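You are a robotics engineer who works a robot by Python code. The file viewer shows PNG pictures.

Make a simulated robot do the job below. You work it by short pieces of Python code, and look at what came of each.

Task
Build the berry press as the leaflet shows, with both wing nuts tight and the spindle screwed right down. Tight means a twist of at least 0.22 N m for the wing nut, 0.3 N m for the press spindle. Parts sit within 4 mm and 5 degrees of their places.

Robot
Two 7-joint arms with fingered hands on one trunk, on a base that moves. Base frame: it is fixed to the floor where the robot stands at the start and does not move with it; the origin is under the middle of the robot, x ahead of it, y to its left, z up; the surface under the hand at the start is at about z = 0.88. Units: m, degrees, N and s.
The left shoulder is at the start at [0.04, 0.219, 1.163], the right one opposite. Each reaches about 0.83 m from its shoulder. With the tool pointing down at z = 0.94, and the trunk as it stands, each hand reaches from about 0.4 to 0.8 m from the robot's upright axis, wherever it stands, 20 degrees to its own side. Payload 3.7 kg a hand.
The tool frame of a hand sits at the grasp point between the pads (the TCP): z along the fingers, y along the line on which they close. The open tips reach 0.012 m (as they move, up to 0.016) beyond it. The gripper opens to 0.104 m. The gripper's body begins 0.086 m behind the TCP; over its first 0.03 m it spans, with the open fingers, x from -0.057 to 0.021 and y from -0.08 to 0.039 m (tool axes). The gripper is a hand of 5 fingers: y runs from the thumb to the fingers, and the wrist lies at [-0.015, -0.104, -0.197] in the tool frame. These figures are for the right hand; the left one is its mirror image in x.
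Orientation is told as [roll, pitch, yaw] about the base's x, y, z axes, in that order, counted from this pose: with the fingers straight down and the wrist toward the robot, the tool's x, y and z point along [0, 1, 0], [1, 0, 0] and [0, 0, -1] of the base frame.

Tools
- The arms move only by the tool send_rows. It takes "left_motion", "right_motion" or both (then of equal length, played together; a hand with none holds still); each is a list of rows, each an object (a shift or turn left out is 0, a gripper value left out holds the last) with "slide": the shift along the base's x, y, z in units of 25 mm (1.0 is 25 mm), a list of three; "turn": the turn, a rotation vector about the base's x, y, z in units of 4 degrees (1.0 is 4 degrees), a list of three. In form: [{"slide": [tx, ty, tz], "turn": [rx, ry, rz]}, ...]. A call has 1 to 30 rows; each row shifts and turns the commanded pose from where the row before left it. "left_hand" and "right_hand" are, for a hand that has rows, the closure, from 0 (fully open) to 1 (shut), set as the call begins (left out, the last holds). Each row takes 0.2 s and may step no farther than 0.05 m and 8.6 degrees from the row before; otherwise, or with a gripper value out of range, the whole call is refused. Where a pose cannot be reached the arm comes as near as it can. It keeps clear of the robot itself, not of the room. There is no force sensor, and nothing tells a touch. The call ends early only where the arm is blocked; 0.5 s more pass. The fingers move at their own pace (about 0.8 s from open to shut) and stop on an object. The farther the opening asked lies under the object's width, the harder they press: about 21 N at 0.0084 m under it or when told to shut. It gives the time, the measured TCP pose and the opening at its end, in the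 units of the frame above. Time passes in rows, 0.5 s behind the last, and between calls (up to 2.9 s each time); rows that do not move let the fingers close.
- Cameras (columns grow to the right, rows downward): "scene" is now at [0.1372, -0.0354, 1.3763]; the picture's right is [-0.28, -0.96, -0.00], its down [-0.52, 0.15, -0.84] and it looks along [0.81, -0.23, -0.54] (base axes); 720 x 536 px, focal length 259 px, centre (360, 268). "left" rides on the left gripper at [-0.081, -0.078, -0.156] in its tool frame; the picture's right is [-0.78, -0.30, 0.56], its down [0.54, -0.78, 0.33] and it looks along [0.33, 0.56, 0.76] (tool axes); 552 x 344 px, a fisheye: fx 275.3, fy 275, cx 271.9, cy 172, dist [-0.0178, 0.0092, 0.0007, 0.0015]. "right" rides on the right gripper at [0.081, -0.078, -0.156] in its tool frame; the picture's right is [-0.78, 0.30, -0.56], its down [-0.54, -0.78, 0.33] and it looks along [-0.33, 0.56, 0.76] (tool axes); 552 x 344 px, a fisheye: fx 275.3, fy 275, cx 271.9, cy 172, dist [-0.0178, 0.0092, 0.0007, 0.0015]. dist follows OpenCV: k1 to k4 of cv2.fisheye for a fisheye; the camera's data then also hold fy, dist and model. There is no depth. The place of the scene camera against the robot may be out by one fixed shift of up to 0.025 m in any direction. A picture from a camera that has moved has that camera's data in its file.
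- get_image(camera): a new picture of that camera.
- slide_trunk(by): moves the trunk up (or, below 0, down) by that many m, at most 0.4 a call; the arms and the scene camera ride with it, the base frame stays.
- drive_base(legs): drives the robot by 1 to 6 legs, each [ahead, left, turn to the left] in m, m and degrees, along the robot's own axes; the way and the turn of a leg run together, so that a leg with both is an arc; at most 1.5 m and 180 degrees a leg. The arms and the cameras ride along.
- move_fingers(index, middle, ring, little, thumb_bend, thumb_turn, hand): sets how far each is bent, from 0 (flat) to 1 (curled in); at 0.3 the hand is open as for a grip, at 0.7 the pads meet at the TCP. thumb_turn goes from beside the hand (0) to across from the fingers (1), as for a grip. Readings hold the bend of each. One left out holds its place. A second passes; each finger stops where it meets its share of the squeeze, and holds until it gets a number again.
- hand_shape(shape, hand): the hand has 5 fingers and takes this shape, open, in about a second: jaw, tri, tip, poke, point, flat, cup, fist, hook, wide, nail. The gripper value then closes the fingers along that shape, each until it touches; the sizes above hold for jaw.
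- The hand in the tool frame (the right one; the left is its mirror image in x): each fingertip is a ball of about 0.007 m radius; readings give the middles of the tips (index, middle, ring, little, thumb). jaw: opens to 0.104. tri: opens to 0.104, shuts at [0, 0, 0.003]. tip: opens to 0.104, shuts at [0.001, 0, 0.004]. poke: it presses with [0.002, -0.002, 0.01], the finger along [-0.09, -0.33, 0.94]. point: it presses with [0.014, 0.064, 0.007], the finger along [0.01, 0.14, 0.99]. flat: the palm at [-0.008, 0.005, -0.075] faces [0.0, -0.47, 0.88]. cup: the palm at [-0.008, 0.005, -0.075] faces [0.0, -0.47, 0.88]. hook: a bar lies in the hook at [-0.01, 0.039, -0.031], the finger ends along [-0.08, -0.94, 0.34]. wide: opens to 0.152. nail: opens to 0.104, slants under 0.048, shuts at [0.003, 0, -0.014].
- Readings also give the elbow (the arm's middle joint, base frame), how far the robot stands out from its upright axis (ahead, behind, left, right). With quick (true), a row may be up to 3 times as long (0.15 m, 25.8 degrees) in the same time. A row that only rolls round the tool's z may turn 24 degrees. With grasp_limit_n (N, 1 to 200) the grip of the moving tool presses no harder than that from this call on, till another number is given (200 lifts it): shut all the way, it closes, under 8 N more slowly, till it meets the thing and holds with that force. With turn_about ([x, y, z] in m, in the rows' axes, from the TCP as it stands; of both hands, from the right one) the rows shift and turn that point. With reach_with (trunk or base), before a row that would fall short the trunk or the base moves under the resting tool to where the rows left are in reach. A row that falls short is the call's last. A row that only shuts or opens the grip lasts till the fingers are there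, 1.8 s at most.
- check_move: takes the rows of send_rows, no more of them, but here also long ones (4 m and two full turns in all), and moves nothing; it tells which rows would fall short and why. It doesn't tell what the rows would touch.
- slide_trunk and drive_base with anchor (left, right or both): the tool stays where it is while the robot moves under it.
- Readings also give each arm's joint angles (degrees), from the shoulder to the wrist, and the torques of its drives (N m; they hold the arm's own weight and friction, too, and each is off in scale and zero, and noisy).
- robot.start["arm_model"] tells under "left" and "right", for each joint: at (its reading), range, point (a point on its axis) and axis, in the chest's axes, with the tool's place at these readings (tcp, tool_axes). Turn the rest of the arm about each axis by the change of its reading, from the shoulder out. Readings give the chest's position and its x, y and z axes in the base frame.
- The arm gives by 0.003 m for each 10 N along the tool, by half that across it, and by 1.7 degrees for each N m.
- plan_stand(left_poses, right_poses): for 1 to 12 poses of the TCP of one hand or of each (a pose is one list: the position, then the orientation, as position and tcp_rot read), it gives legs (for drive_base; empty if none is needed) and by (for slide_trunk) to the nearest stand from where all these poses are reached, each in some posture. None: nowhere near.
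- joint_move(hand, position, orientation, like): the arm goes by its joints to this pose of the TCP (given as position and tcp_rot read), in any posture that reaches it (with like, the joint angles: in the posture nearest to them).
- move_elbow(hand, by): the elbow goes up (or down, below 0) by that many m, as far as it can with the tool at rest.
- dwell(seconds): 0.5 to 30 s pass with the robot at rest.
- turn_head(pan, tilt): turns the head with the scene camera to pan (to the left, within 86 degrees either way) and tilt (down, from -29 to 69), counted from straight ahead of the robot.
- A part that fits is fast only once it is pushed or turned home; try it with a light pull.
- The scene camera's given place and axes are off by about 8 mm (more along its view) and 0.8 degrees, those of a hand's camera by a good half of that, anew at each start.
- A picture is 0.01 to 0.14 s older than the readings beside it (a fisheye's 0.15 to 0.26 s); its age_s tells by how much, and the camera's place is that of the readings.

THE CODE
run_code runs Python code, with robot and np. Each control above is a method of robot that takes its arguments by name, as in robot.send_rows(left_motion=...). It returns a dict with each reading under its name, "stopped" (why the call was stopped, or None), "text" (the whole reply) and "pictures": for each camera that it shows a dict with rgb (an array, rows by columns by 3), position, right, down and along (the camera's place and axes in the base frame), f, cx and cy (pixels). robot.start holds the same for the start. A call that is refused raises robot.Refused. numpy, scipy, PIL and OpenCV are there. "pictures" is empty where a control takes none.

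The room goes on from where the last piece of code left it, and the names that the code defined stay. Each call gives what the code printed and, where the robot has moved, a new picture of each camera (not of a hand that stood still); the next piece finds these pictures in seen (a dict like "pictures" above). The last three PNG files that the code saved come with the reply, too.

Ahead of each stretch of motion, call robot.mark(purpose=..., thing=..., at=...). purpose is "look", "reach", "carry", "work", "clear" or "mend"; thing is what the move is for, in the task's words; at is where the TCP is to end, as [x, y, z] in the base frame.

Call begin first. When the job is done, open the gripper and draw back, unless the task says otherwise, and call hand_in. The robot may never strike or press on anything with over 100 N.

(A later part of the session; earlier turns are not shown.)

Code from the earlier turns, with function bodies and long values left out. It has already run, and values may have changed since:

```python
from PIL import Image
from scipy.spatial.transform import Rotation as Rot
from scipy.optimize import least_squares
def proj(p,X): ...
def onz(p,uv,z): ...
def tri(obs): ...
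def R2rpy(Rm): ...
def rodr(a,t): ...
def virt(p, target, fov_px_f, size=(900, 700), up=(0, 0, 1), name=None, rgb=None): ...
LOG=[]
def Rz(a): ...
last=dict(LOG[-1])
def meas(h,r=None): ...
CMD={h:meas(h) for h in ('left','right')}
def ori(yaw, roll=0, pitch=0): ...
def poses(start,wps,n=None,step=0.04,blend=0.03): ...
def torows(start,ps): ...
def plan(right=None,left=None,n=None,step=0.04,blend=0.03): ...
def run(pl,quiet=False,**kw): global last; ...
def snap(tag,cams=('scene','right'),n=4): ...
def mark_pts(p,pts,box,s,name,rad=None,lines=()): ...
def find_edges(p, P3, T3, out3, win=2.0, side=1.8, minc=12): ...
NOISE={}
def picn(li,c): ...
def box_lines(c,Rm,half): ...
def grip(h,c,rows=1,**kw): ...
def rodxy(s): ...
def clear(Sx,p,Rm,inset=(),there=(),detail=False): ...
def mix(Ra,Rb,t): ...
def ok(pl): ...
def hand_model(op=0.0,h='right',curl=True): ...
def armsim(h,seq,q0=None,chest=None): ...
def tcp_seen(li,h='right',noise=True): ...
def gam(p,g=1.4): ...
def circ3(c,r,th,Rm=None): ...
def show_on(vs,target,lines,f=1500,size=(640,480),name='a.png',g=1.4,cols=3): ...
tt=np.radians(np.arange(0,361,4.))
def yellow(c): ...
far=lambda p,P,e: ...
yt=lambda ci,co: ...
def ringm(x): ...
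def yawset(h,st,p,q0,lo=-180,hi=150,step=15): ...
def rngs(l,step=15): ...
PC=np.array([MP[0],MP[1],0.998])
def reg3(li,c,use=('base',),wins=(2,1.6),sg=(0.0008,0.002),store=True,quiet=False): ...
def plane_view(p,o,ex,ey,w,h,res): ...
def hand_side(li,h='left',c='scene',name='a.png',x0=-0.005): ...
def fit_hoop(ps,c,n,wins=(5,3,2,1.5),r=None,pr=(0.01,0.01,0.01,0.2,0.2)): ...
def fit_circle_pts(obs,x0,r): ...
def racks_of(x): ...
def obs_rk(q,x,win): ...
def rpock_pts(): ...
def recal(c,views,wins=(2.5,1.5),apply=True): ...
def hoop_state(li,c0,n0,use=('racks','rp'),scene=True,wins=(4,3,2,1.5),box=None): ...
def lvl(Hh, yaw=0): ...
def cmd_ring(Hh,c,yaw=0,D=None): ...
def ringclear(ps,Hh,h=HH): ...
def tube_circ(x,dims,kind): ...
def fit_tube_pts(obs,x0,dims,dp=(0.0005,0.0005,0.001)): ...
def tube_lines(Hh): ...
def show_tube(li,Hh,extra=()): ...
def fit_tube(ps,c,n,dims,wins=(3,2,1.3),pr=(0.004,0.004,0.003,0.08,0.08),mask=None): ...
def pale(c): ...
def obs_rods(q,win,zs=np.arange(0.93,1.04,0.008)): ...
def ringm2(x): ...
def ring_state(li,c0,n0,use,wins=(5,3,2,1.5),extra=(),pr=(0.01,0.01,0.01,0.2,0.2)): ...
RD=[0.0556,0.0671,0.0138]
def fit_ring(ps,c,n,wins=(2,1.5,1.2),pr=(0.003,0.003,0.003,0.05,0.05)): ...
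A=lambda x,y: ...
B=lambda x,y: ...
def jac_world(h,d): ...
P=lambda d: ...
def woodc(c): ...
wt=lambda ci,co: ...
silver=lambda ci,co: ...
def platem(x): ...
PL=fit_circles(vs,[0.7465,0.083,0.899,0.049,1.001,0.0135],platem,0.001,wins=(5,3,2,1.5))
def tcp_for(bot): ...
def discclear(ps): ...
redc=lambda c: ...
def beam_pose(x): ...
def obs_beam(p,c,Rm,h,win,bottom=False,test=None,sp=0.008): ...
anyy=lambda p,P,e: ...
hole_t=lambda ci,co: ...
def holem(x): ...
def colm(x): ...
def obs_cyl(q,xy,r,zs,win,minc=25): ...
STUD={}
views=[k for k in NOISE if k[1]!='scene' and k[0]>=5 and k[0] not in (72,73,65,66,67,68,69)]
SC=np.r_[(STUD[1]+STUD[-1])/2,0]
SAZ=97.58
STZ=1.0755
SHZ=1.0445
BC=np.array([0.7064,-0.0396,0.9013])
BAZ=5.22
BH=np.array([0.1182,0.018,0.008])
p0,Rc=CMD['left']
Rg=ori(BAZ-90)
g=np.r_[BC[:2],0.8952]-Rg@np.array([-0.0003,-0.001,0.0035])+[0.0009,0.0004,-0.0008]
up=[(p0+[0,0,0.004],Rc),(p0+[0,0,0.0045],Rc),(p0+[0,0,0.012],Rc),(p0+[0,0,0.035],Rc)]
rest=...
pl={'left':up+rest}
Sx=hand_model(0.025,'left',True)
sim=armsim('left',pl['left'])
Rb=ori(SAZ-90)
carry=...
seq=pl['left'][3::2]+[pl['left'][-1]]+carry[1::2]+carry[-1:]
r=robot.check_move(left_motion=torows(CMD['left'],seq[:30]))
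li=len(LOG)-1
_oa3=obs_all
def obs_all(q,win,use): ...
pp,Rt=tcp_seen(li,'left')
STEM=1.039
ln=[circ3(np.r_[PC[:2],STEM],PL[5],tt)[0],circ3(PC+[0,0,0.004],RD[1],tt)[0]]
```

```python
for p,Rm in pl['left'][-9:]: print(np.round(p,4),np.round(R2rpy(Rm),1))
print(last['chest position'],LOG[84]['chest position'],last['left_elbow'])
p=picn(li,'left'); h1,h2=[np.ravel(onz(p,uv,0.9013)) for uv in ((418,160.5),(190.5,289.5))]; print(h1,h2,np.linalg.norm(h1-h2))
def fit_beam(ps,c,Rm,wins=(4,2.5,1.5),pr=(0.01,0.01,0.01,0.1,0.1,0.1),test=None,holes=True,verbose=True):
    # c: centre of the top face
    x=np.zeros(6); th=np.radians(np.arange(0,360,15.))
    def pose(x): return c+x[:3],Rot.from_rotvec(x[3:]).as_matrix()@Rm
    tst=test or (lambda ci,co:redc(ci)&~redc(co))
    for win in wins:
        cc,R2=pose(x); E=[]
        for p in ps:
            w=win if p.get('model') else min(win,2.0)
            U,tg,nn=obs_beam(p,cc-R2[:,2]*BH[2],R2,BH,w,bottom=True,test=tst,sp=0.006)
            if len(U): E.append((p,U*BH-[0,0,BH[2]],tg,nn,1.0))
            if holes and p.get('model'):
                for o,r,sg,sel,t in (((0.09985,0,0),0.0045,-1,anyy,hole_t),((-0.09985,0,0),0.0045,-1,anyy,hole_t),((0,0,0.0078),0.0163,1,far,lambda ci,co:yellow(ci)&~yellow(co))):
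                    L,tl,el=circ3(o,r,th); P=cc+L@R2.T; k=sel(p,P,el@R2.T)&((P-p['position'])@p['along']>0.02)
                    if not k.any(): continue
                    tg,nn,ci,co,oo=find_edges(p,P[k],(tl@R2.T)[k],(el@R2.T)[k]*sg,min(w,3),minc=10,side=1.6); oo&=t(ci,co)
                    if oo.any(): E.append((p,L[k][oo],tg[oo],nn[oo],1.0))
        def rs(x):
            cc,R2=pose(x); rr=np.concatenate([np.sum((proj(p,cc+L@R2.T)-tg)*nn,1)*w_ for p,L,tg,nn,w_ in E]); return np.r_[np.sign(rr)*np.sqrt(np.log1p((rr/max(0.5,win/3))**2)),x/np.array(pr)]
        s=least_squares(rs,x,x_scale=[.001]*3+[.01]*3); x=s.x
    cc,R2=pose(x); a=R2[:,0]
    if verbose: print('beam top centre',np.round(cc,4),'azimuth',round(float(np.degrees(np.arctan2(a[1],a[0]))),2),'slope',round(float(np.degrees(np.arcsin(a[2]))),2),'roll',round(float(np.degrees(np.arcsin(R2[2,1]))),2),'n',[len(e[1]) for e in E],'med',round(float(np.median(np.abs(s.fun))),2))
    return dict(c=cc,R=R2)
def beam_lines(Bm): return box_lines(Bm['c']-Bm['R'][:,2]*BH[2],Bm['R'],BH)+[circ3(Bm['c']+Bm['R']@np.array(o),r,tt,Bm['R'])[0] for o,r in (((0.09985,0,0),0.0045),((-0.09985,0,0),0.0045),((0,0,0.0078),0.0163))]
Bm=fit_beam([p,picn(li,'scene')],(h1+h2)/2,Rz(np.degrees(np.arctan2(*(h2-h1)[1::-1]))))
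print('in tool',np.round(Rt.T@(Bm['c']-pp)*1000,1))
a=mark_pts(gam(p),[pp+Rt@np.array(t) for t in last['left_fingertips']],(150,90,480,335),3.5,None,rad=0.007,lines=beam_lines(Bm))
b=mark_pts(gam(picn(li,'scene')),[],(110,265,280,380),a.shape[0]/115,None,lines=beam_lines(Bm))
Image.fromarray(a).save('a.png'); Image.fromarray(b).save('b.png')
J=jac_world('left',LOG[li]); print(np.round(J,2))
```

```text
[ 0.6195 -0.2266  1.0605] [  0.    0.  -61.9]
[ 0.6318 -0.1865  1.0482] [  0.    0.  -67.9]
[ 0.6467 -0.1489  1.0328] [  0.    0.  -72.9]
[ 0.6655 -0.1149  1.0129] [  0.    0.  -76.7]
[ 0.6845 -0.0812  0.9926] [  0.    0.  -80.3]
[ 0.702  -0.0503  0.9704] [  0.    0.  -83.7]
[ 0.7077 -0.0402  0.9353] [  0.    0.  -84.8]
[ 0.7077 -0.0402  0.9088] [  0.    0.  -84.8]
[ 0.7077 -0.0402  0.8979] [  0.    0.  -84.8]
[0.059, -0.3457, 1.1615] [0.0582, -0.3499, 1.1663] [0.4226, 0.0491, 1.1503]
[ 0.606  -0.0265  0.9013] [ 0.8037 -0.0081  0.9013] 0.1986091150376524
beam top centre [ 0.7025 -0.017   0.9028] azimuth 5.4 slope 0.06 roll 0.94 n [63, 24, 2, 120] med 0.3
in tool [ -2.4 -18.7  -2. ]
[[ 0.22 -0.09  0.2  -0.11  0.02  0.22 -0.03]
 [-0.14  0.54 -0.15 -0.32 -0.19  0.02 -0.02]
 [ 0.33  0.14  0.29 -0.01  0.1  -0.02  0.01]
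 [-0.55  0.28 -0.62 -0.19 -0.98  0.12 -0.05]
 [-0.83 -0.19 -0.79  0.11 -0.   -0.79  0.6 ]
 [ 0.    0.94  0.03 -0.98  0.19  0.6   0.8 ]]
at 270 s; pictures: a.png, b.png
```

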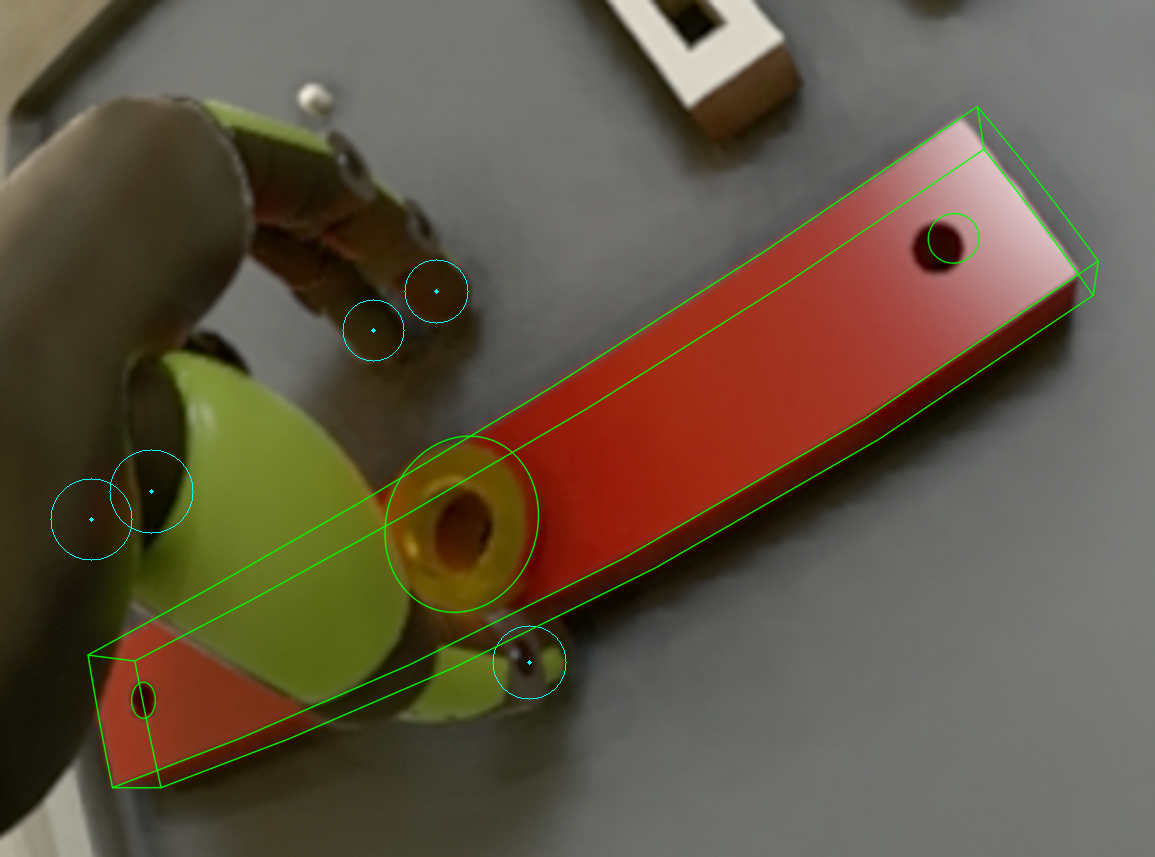

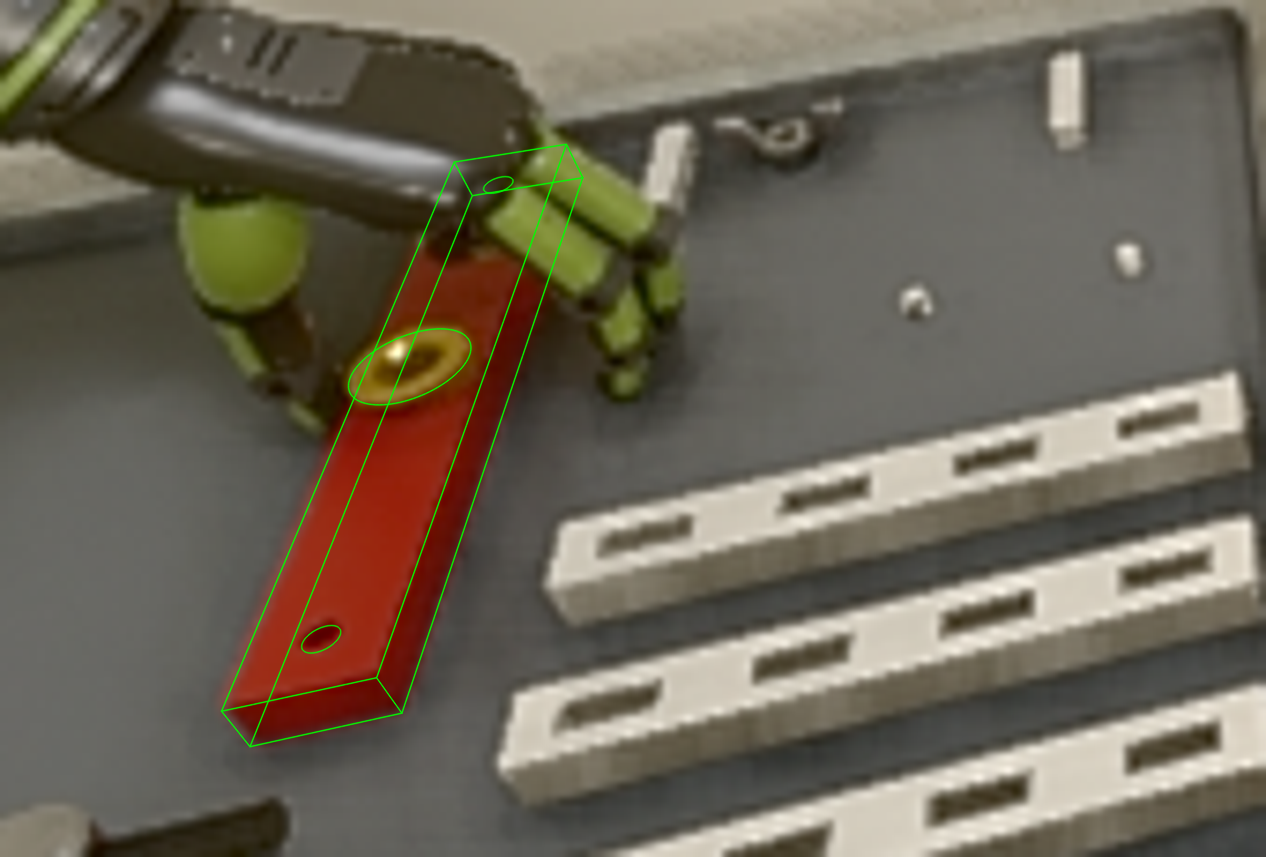

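```python
import inspect
print([ (i,LOG[i].get('tag'),list(LOG[i]['pics'])) for i in range(78,len(LOG))])
pl_=picn(85,'left'); ps_=picn(85,'scene')
a=Image.fromarray(gam(pl_,1.4)['rgb']).resize((1104,688),Image.BICUBIC)
q=virt(gam(ps_,1.4),(0.70,-0.02,0.9),1400,(900,688))
Image.fromarray(np.hstack([np.array(a),q['rgb']])).save('a.png')
```

```text
[(78, 'ring released', ['scene', 'left']), (79, 'ring settled', ['scene', 'left']), (80, 'ring nudged', ['scene', 'left']), (81, 'around stem', ['scene', 'left']), (82, 'plate hover', ['scene', 'left']), (83, 'plate entered', ['scene', 'left']), (84, 'plate down', ['scene', 'left']), (85, 'around beam', ['scene', 'left'])]
at 270 s; pictures: none, as the robot has not moved
```

View a.png

```text
The path a.png is not an absolute path, it should start with `/`. Maybe you meant /a.png?
```

```python
import os; print(os.getcwd(), os.path.abspath('a.png'))
Image.open('a.png').save('b.png')
```

```text
/workdir/runs/start0 /workdir/runs/start0/a.png
at 270 s; pictures: none, as the robot has not moved
```

View /workdir/runs/start0/a.png

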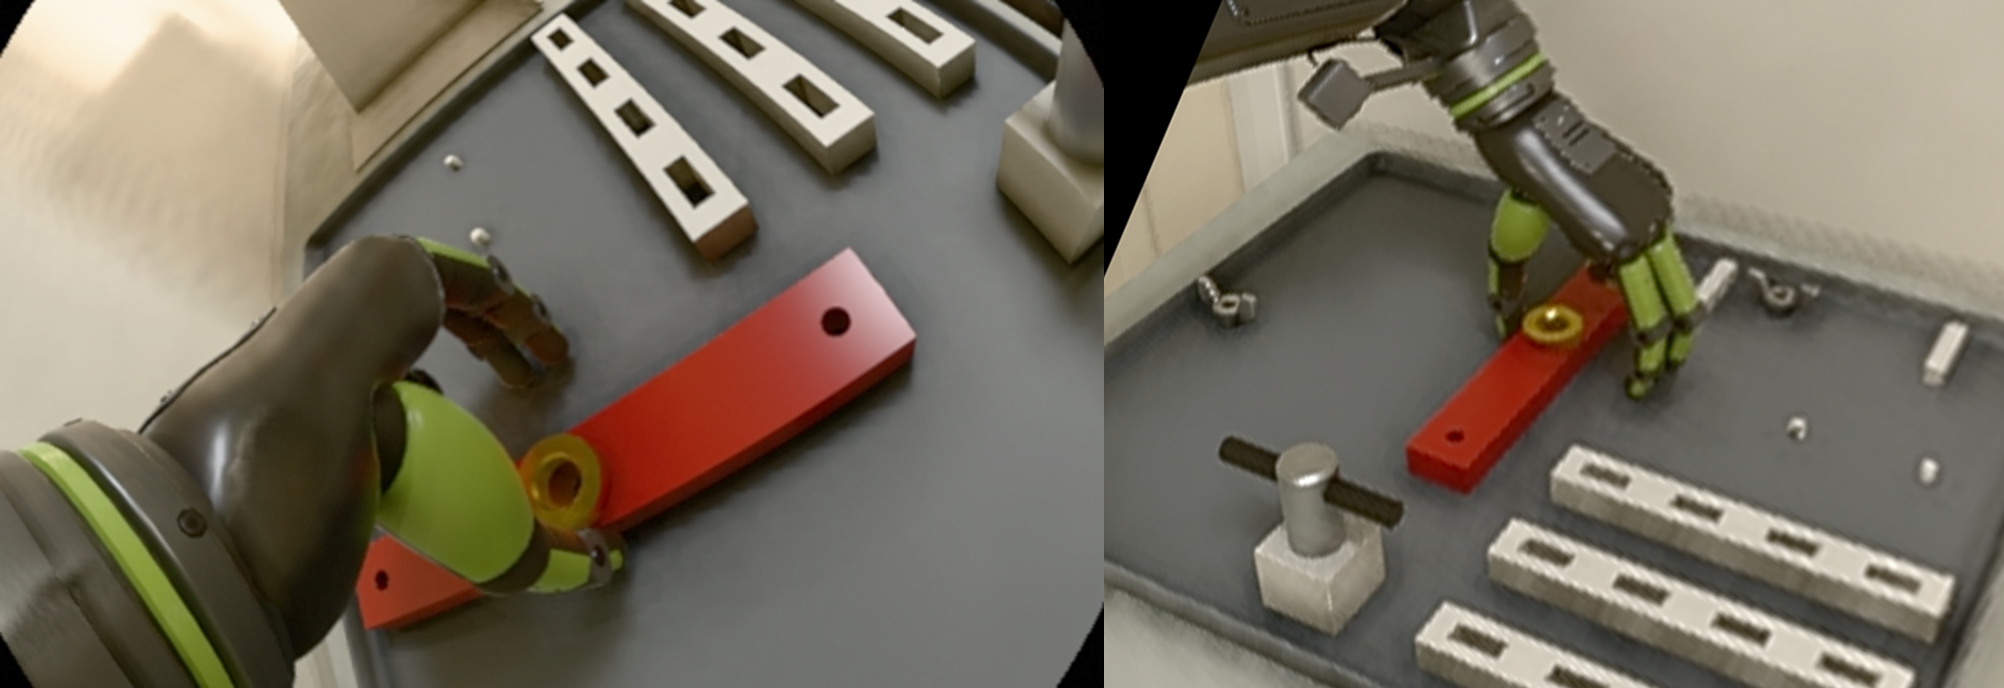

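```python
h='left'
pg=np.array([0.7056,-0.0180,0.8977]); Rg=CMD[h][1]
robot.mark(purpose='mend',thing='red beam',at=pg.tolist())
pl=plan(left=[(pg,Rg)],n=3)
run(pl)
tq0=np.array(last['left_joint torques']); print(tq0, last['left_fingertips'])
robot.mark(purpose='reach',thing='red beam',at=pg.tolist())
grip(h,1.0,grasp_limit_n=18)
print(last['left_joint torques'])
d=snap('beam gripped',('scene','left'))
li=len(LOG)-1
pl_=picn(li,'left'); ps_=picn(li,'scene')
a=Image.fromarray(gam(pl_,1.4)['rgb']).resize((1104,688),Image.BICUBIC)
q=virt(gam(ps_,1.4),(0.70,-0.02,0.9),1400,(900,688))
Image.fromarray(np.hstack([np.array(a),q['rgb']])).save('a.png')
```

```text
left t 272.0 at [ 0.7046 -0.0175  0.8981] rot [-0.1, -0.1, -84.8] meas-cmd mm [-1.   0.5  0.4] deg [-0.1  0.1 -0. ] open 0.0584 q [ 69  85 -82  49 135 -81 -95]
[ 7.09  9.25  6.26 -0.76  0.76  0.07  0.01] [[-0.0092, 0.0365, 0.0041], [0.0087, 0.0376, 0.0043], [0.0254, -0.0072, -0.0558], [0.0353, -0.0091, -0.0614], [0.0, -0.0379, 0.0031]]
left t 273.9 at [ 0.7047 -0.0179  0.8982] rot [0.0, -0.2, -84.9] meas-cmd mm [-0.9  0.1  0.5] deg [-0.2 -0.  -0.1] open 0.0312 q [ 69  85 -82  49 135 -81 -96]
tips [[-0.0088, 0.018, 0.004], [0.0081, 0.0182, 0.0024], [0.0, -0.0277, 0.003]] bend [0.61, 0.62, 0.96, 0.98, 0.55, 1.0]
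[6.58, 8.52, 5.71, -0.93, 0.69, 0.01, -0.04]
LOG 86 beam gripped
at 274 s; pictures: scene, left
```

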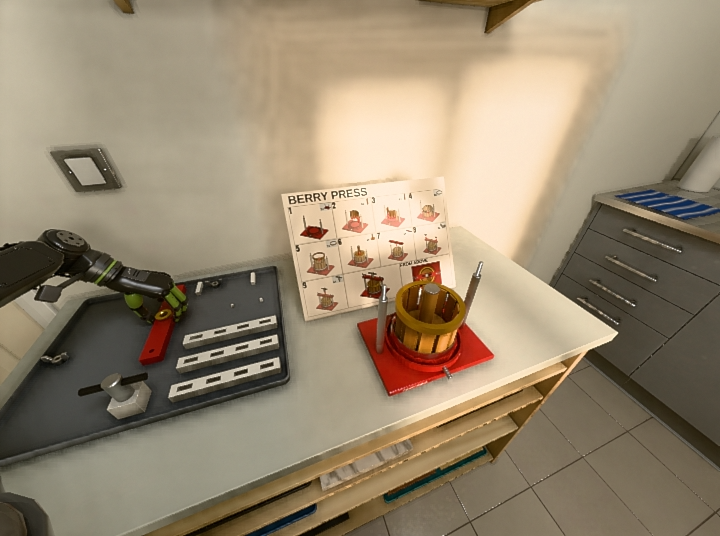

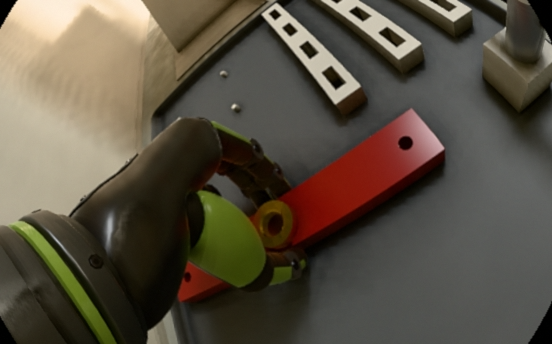

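```python
li=86
for c,u,w in (('left',('racks','rp'),(4,3,2,1.5)),('scene',('base',),(2,1.6))):
    try: reg3(li,c,u,wins=w)
    except Exception as e: print(c,e)
pl_=picn(li,'left'); ps_=picn(li,'scene')
print(tcp_seen(li,'left')[0], meas('left')[0])
Bm=fit_beam([pl_,ps_],np.array([0.7048,-0.0150,0.9013]),Rz(5.3),wins=(6,4,2.5,1.5))
show_on([(li,'left'),(li,'scene')],Bm['c'],beam_lines(Bm),f=1100,size=(950,700),cols=2)
```

```text
86 left reg [('racks', 1), ('racks', 13), ('racks', 30), ('rp', 40)] [-0.9 -0.4 -0.8] [ 0.06 -0.04 -0.08] med 0.4
86 scene reg [('base', 131)] [ 0.1 -0.2  0.1] [ 0.04  0.01 -0.01] med 0.06
[ 0.7045 -0.0167  0.8996] [ 0.7047 -0.0179  0.8982]
beam top centre [ 0.7048 -0.0123  0.8996] azimuth 6.12 slope 0.18 roll 1.18 n [40, 21, 4, 4, 106] med 0.34
at 274 s; pictures: a.png
```

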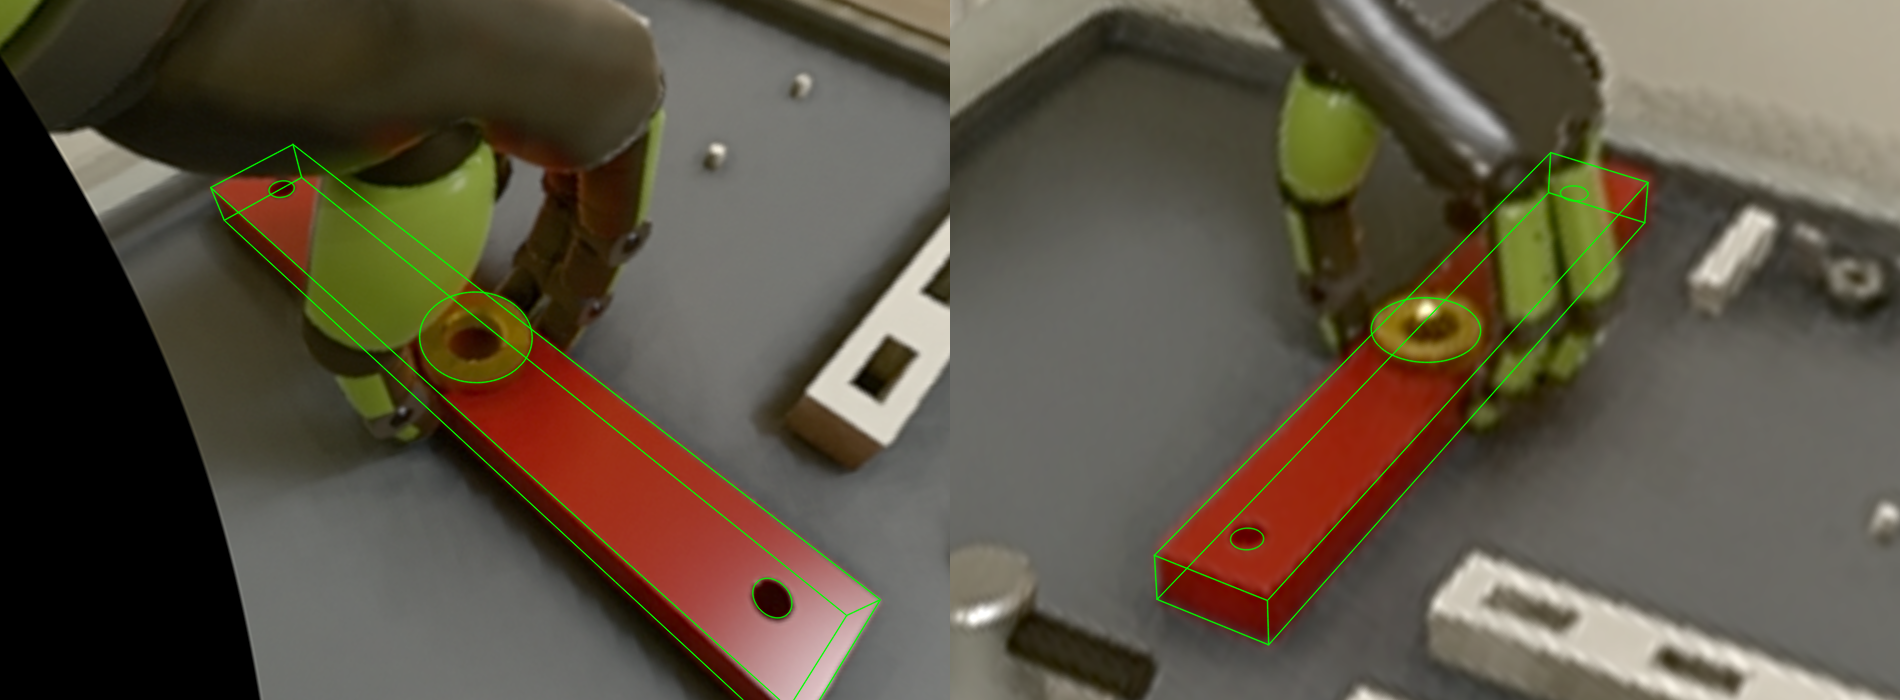

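```python
h='left'
tq0=np.array(last['left_joint torques'])
p1=CMD[h][0]+[0,0,0.06]
robot.mark(purpose='carry',thing='red beam',at=[0.5237,-0.5848,1.057])
pl=plan(left=[(p1,CMD[h][1])],n=6)
run(pl)
print(last['left_joint torques'],[last[h+'_fingertips'][i] for i in (0,1,4)])
d=snap('beam lifted',('scene','left')); li=len(LOG)-1
for c,u,w in (('left',('racks','rp'),(4,3,2,1.5)),('scene',('base',),(2,1.6))):
    try: reg3(li,c,u,wins=w)
    except Exception as e: print(c,e)
pl_=picn(li,'left'); ps_=picn(li,'scene')
print(tcp_seen(li,'left')[0], meas('left')[0])
Bm=fit_beam([pl_,ps_],np.array([0.7048,-0.0125,0.9013+0.058]),Rz(6),wins=(8,6,4,2.5,1.5))
show_on([(li,'left'),(li,'scene')],Bm['c'],beam_lines(Bm),f=1000,size=(950,700),cols=2)
```

```text
left t 275.5 at [ 0.705  -0.017   0.9592] rot [0.0, -0.2, -84.9] meas-cmd mm [-0.6  1.   1.5] deg [-0.2 -0.  -0.1] open 0.0274 q [ 76  87 -76  51 126 -88 -88]
[7.63, 5.69, 7.66, 0.02, 1.18, 0.03, 0.06] [[-0.0076, 0.0183, 0.0045], [0.0085, 0.0177, 0.0038], [-0.0001, -0.0271, 0.0033]]
LOG 87 beam lifted
87 left reg [('racks', 19), ('racks', 30), ('racks', 31), ('rp', 86)] [-0.6  0.2  0.8] [-0.04 -0.08  0.01] med 0.26
87 scene reg [('base', 130)] [ 0.  -0.2  0.1] [ 0.04 -0.   -0.01] med 0.05
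[ 0.7055 -0.0168  0.9584] [ 0.705  -0.017   0.9592]
beam top centre [ 0.7054 -0.0127  0.959 ] azimuth 6.13 slope 1.13 roll 2.71 n [77, 17, 6, 104] med 0.39
at 276 s; pictures: scene, left, a.png
```

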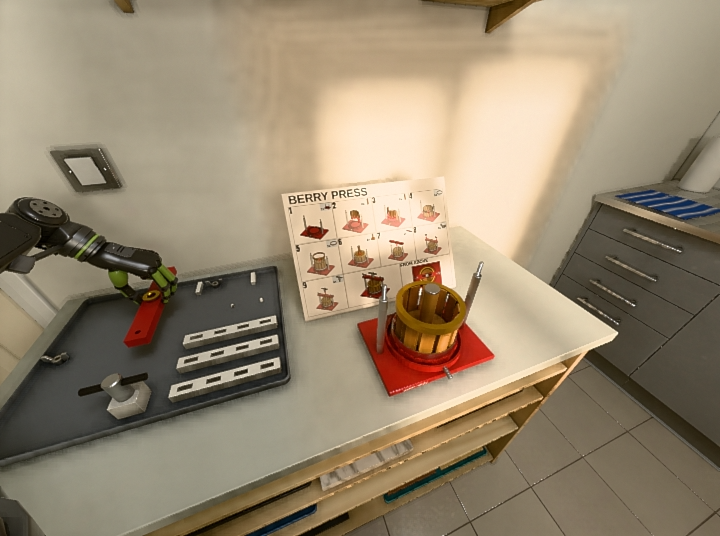

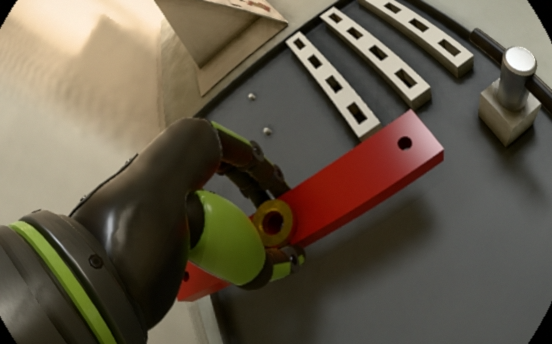

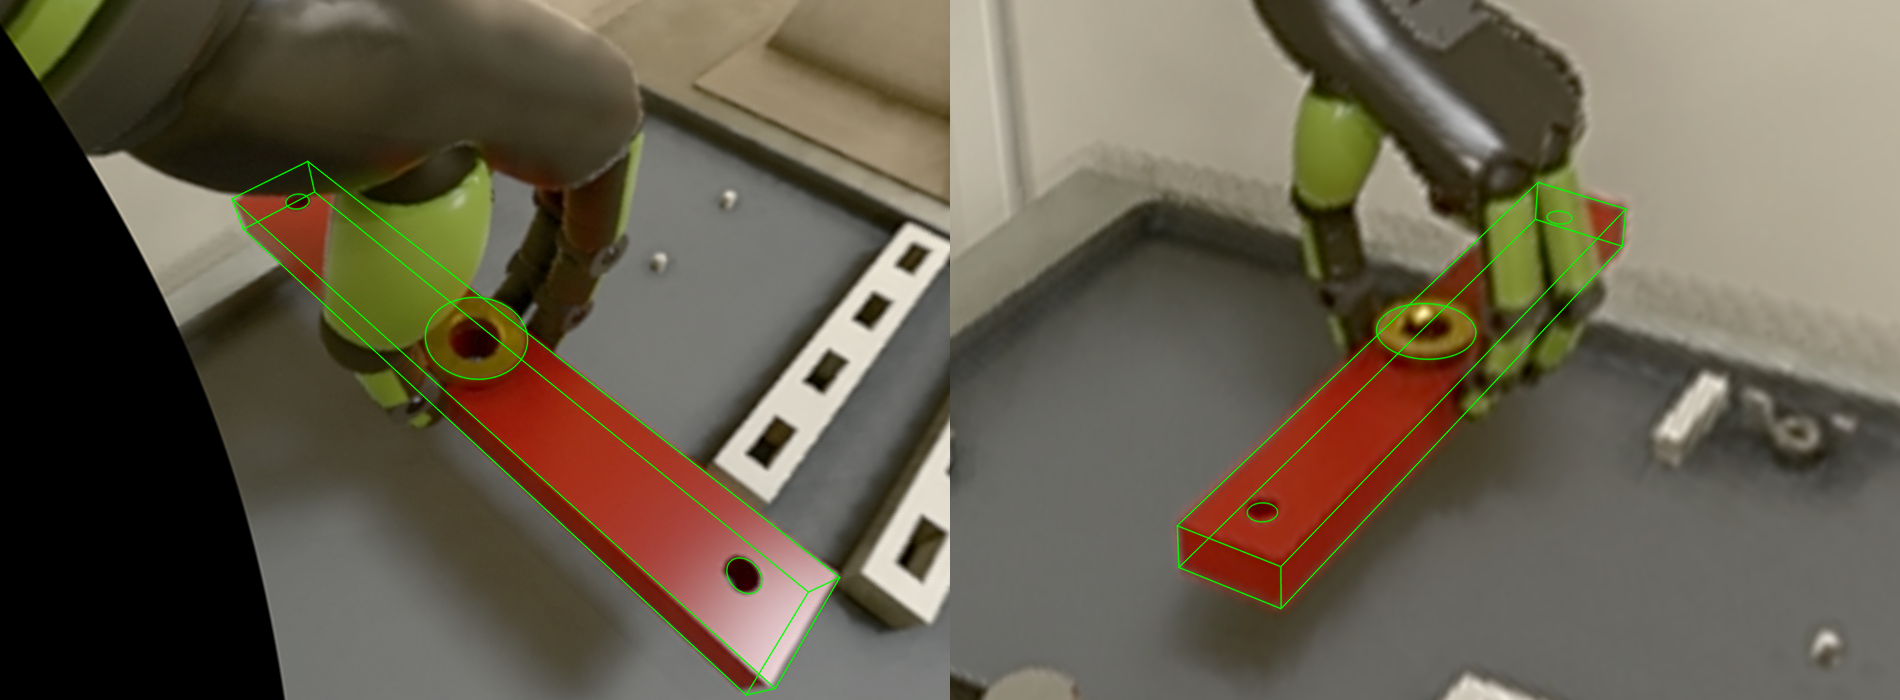

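```python
h='left'
p0,R0c=CMD[h]
ps_seen,Rs_seen=tcp_seen(87,'left')
off=Bm['c']-ps_seen; print('off',off)
dpsi=SAZ-6.13
Rb=Rz(dpsi)@R0c
offb=Rz(dpsi)@off
ph=np.array([SC[0],SC[1],0])-np.array([offb[0],offb[1],0])+np.array([0.0013,0.0003,0]); 
print(ph,R2rpy(Rb))
wps=[(np.array([0.68,-0.07,1.04]),Rz(dpsi*0.35)@R0c),(np.array([0.56,-0.29,1.125]),Rz(dpsi*0.95)@R0c),(ph+[0,0,1.128],Rb),(ph+[0,0,1.101],Rb)]
pl=plan(left=wps,step=0.035,blend=0.02)
print(len(pl['left']))
for p,R_ in pl['left']: print(np.round(p,4),np.round(R2rpy(R_),1))
print(ok(pl))
```

```text
off [-0.0001  0.0041  0.0007]
[ 0.529  -0.5843  0.    ] [0.   0.   6.67]
26
[ 0.7041 -0.0211  0.9626] [  0.    0.  -82.9]
[ 0.7006 -0.0281  0.9737] [  0.    0.  -78.6]
[ 0.6959 -0.0378  0.989 ] [  0.    0.  -72.6]
[ 0.6911 -0.0475  1.0044] [  0.    0.  -66.6]
[ 0.6863 -0.0572  1.0197] [  0.    0.  -60.7]
[ 0.6813 -0.0673  1.0349] [  0.    0.  -54.7]
[ 0.6712 -0.0862  1.0463] [  0.    0.  -48.7]
[ 0.6581 -0.1101  1.0555] [  0.    0.  -42.8]
[ 0.6451 -0.1341  1.0648] [  0.    0.  -36.8]
[ 0.632 -0.158  1.074] [  0.    0.  -30.8]
[ 0.6189 -0.1819  1.0832] [  0.    0.  -24.9]
[ 0.6059 -0.2059  1.0925] [  0.    0.  -18.9]
[ 0.5928 -0.2298  1.1017] [  0.    0.  -12.9]
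[ 0.5798 -0.2537  1.111 ] [ 0.   0.  -6.9]
[ 0.5667 -0.2777  1.1202] [ 0.  0. -1.]
[ 0.5583 -0.3067  1.1251] [0.  0.  2.3]
[ 0.5546 -0.3412  1.1255] [0.  0.  2.9]
[ 0.551  -0.3757  1.1259] [0.  0.  3.4]
[ 0.5473 -0.4102  1.1262] [0. 0. 4.]
[ 0.5437 -0.4447  1.1266] [0.  0.  4.5]
[ 0.5401 -0.4793  1.1269] [0. 0. 5.]
[ 0.5365 -0.5138  1.1273] [0.  0.  5.6]
[ 0.5328 -0.5483  1.1276] [0.  0.  6.1]
[ 0.5297 -0.5779  1.1243] [0.  0.  6.6]
[ 0.529  -0.5843  1.1097] [0.  0.  6.7]
[ 0.529  -0.5843  1.101 ] [0.  0.  6.7]
True
at 276 s; pictures: scene
```

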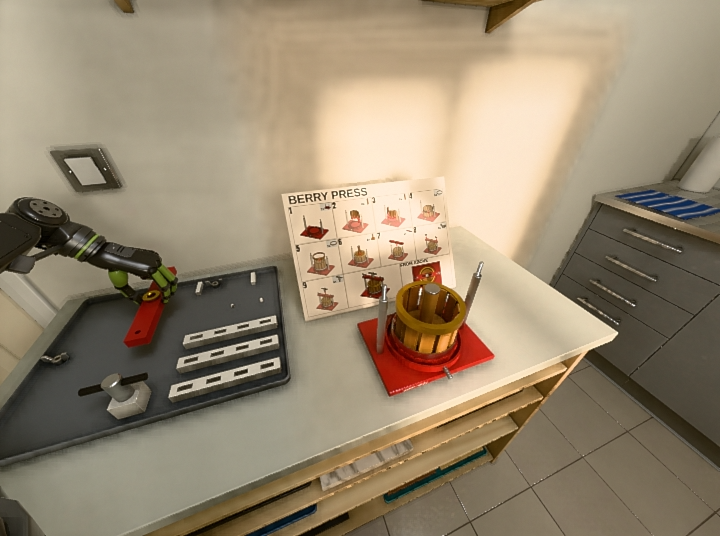

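```python
L=pl['left'][:23]+[(np.array([0.5305,-0.570,1.1265]),Rb),(np.array([0.5292,-0.582,1.122]),Rb),(ph+[0,0,1.114],Rb),(ph+[0,0,1.106],Rb),(ph+[0,0,1.101],Rb)]
run({'left':L})
print(last['left_joint torques'],[last[h+'_fingertips'][i] for i in (0,1,4)])
d=snap('beam hover',('scene','left')); li=len(LOG)-1
for c,u,w in (('left',('base','rods'),(4,3,2,1.5)),('scene',('base',),(2,1.6))):
    try: reg3(li,c,u,wins=w)
    except Exception as e: print(c,e)
pl_=picn(li,'left'); ps_=picn(li,'scene')
print(tcp_seen(li,'left')[0], meas('left')[0])
Bm=fit_beam([pl_,ps_],np.array([SC[0],SC[1],1.1015]),Rz(SAZ),wins=(8,6,4,2.5,1.5))
stl=[circ3(np.r_[STUD[k][:2],z],0.0039,tt)[0] for k in (1,-1) for z in (STZ,SHZ)]
show_on([(li,'left'),(li,'scene')],Bm['c'],beam_lines(Bm)+stl,f=1000,size=(950,700),cols=2)
```

```text
left t 282.3 at [ 0.5271 -0.5832  1.1009] rot [0.3, -0.1, 6.7] meas-cmd mm [-1.9  1.1 -0.1] deg [ 0.3 -0.1  0. ] open 0.0265 q [ 120   14 -104   89   84  -99  109]
[16.3, 2.36, 7.32, -2.97, -0.91, -0.08, 0.09] [[-0.0097, 0.0178, 0.0041], [0.0085, 0.0177, 0.0038], [-0.0001, -0.0271, 0.0033]]
LOG 88 beam hover
88 left reg [('base', 76), ('rod', 10), ('rod', 3), ('rod', 6)] [ 0.1  0.2 -1.2] [-0.07  0.03 -0.01] med 0.18
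88 scene reg [('base', 129)] [ 0.  -0.3  0.1] [ 0.05 -0.   -0.01] med 0.06
[ 0.5278 -0.5841  1.1024] [ 0.5271 -0.5832  1.1009]
beam top centre [ 0.5232 -0.5838  1.1022] azimuth 96.89 slope -1.4 roll 0.21 n [80, 24, 20, 7, 133] med 0.45
at 282 s; pictures: scene, left, a.png
```

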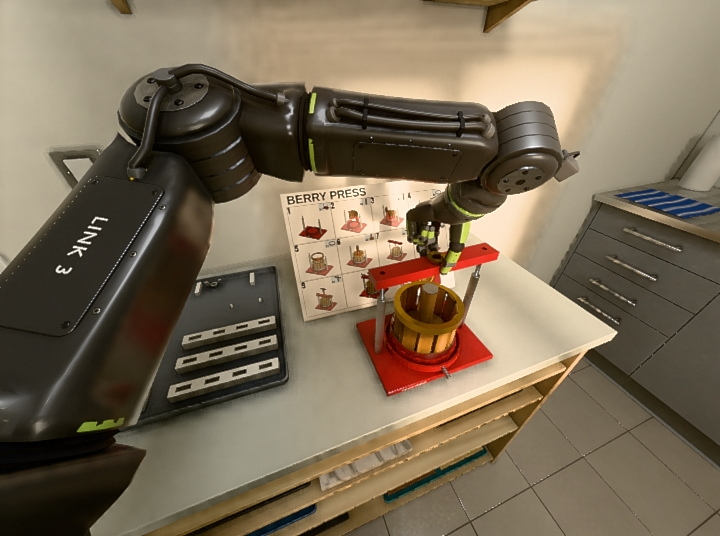

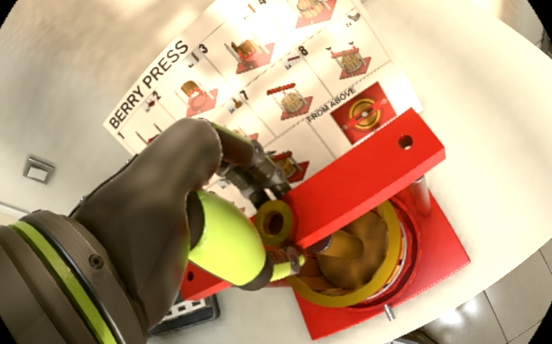

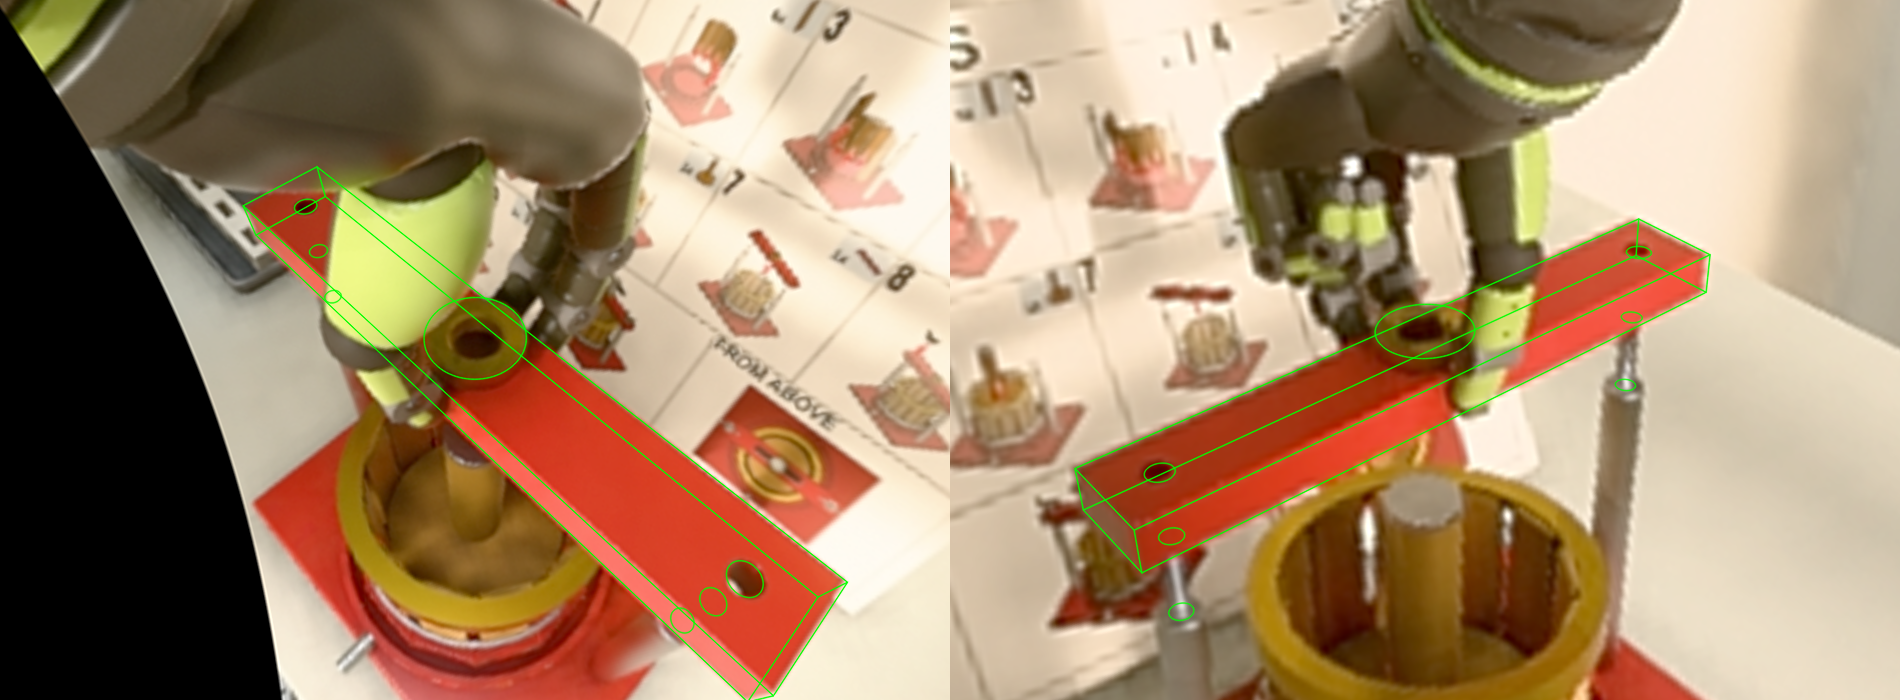

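```python
li=88
pl_=picn(li,'left'); ps_=picn(li,'scene')
H1=Bm['c']+Bm['R'][:,0]*0.09985; H2=Bm['c']-Bm['R'][:,0]*0.09985
print(H1,H2)
ims=[]
for p in (pl_,ps_):
    for Hc in (H1,H2):
        uv=proj(p,Hc)[0]; box=(int(uv[0])-16,int(uv[1])-12,int(uv[0])+16,int(uv[1])+20)
        print(box,uv)
        ims.append(mark_pts(gam(p,1.2),[Hc],box,15,None,lines=beam_lines(Bm)+stl))
Image.fromarray(np.hstack(ims)).save('a.png')
ims=[]
for p in (pl_,ps_):
    for Hc in (H1,H2):
        uv=proj(p,Hc)[0]; box=(int(uv[0])-16,int(uv[1])-12,int(uv[0])+16,int(uv[1])+20)
        ims.append(mark_pts(gam(p,1.2),[],box,15,None))
Image.fromarray(np.vstack([np.array(Image.open('a.png')),np.hstack(ims)])).save('a.png')
```

```text
[ 0.5112 -0.4847  1.0997] [ 0.5352 -0.6829  1.1046]
(173, 263, 205, 295) [189.882  275.7869]
(388, 130, 420, 162) [404.8974 142.0097]
(366, 260, 398, 292) [382.6282 272.7973]
(468, 236, 500, 268) [484.392  248.7813]
at 282 s; pictures: a.png
```

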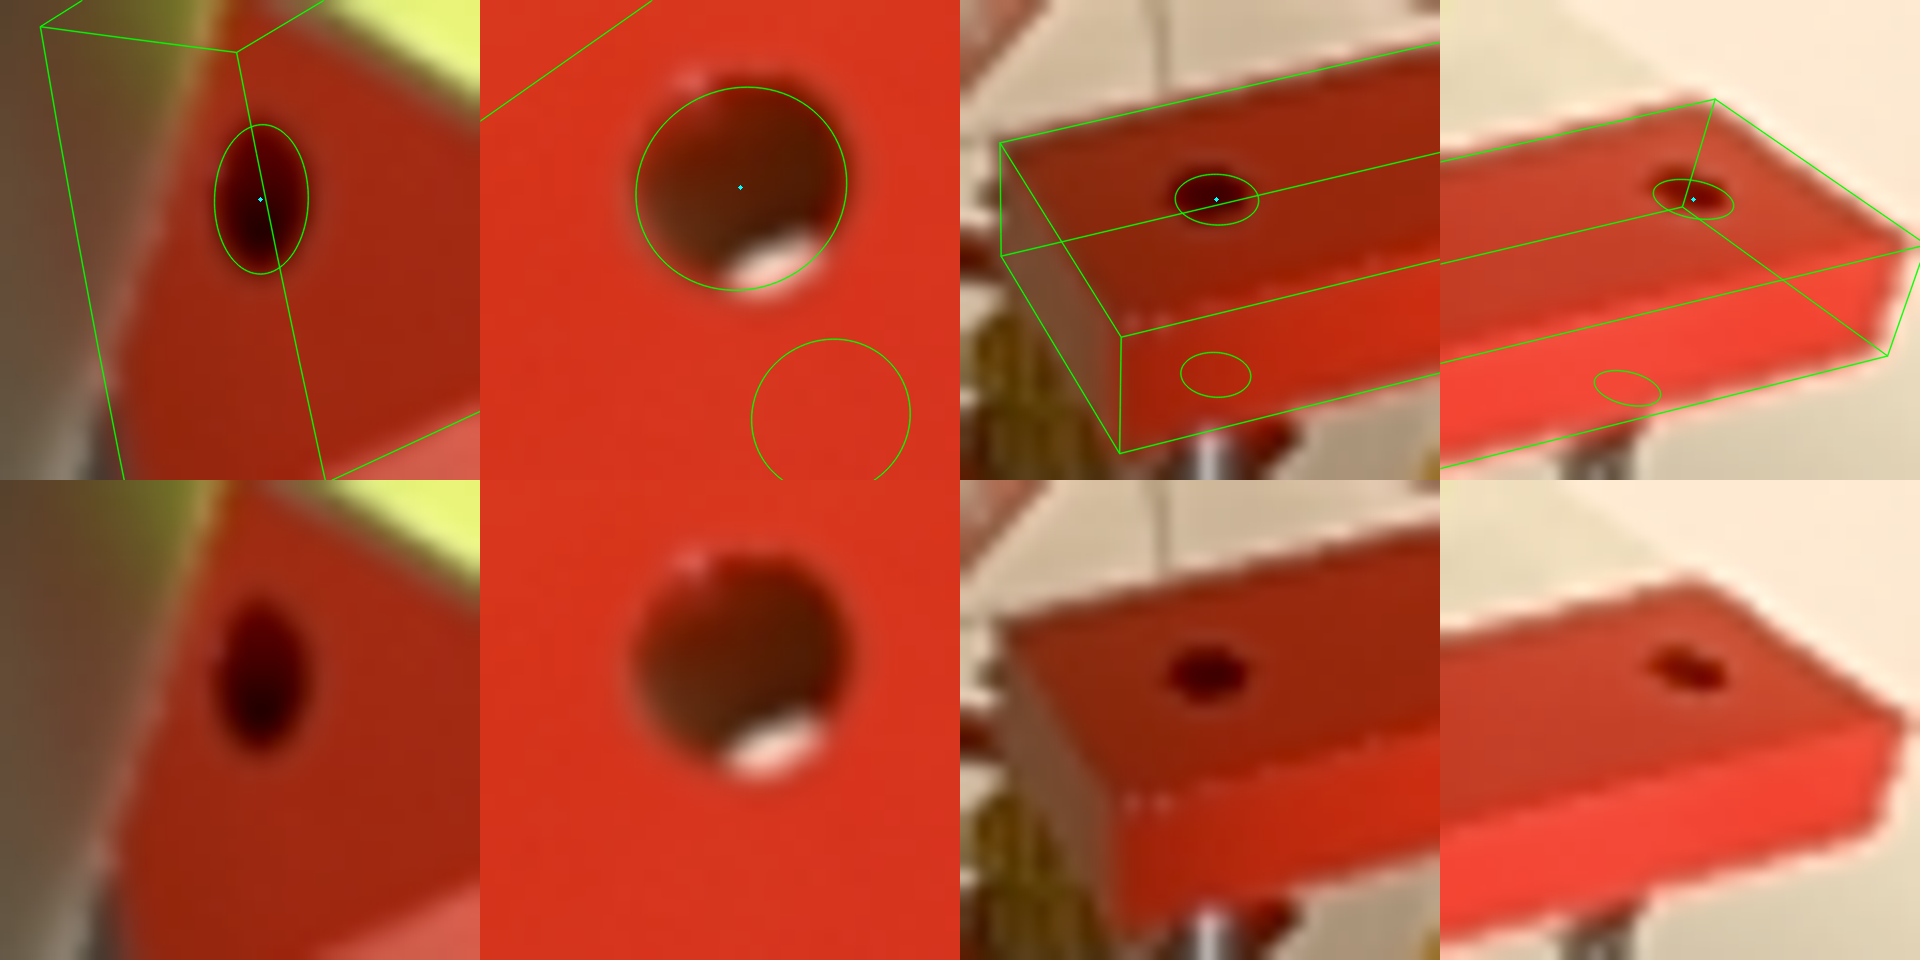

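```python
A1=tri([(pl_,(189.93,275.6)),(ps_,(382.07,272.47))]); A2=tri([(pl_,(405.0,141.67)),(ps_,(484.0,248.2))])
print(A1,A2)
print(STUD)
```

```text
(array([ 0.5118, -0.4842,  1.0996]), [array([-0.4, -0.3]), array([0.1, 0.2])]) (array([ 0.5355, -0.6827,  1.1052]), [array([-0.8, -0.4]), array([0.3, 0.2])])
{1: array([ 0.5105, -0.4856]), -1: array([ 0.5368, -0.6839])}
at 282 s; pictures: none, as the robot has not moved
```

```python
def beam_from_holes(A1,A2,roll=0.0):
    a=(A1-A2); a/=np.linalg.norm(a); y=np.cross([0,0,1.],a); y/=np.linalg.norm(y); z=np.cross(a,y)
    Rm=np.c_[a,y,z]@rodr(np.array([1.,0,0]),np.radians(roll))
    return dict(c=(A1+A2)/2,R=Rm)
def cmd_for(Bm,c,Rm,h='left'):
    # command that takes the held body from Bm to (c,Rm)
    dR=Rm@Bm['R'].T; p,Rc=CMD[h]
    return c+dR@(p-Bm['c']),dR@Rc
B1=beam_from_holes(A1[0],A2[0],roll=0.5)
tgt=np.array([SC[0],SC[1],STZ+0.016+0.002])
p2,R2=cmd_for(B1,tgt,Rz(SAZ)); print(p2,R2rpy(R2))
pl=plan(left=[(p2,R2)],n=3); run(pl)
def beam_look(tag,c0):
    d=snap(tag,('scene','left')); li=len(LOG)-1
    for c,u,w in (('left',('base','rods'),(4,3,2,1.5)),('scene',('base',),(2,1.6))):
        try: reg3(li,c,u,wins=w)
        except Exception as e: print(c,e)
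    pl_=picn(li,'left'); ps_=picn(li,'scene')
    print(tcp_seen(li,'left')[0], meas('left')[0])
    Bm=fit_beam([pl_,ps_],c0,Rz(SAZ),wins=(4,2.5,1.5))
    H1=Bm['c']+Bm['R'][:,0]*0.09985; H2=Bm['c']-Bm['R'][:,0]*0.09985
    print(H1,H2); ims=[];im2=[]
    for p in (pl_,ps_):
        for Hc in (H1,H2):
            uv=proj(p,Hc)[0]; box=(int(uv[0])-16,int(uv[1])-12,int(uv[0])+16,int(uv[1])+20)
            print(box,uv)
            ims.append(mark_pts(gam(p,1.2),[Hc],box,15,None,lines=beam_lines(Bm)+stl)); im2.append(mark_pts(gam(p,1.2),[],box,15,None))
    Image.fromarray(np.vstack([np.hstack(ims),np.hstack(im2)])).save('a.png')
    return li,Bm
li,Bm=beam_look('beam low hover',tgt)
```

```text
[ 0.529  -0.5855  1.0921] [ 1.6203 -0.4957  7.4288]
left t 283.3 at [ 0.5293 -0.5858  1.0935] rot [1.7, -0.6, 7.6] meas-cmd mm [ 0.3 -0.3  1.4] deg [ 0.1 -0.1  0.2] open 0.0265 q [ 119   13 -104   88   84 -100  109]
LOG 89 beam low hover
89 left reg [('base', 77), ('rod', 9), ('rod', 2), ('rod', 3)] [-0.3 -0.  -0.7] [-0.02 -0.01 -0.01] med 0.18
89 scene reg [('base', 129)] [ 0.  -0.2  0. ] [ 0.04  0.01 -0.01] med 0.07
[ 0.5282 -0.5852  1.0937] [ 0.5293 -0.5858  1.0935]
beam top centre [ 0.5235 -0.5851  1.0937] azimuth 97.66 slope 0.0 roll 0.64 n [80, 24, 21, 6, 119] med 0.4
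[ 0.5102 -0.4861  1.0937] [ 0.5368 -0.684   1.0937]
(173, 263, 205, 295) [189.8829 275.9636]
(388, 129, 420, 161) [404.8081 141.6877]
(367, 263, 399, 295) [383.3952 275.9826]
(466, 241, 498, 273) [482.7084 253.2616]
at 283 s; pictures: scene, left, a.png
```

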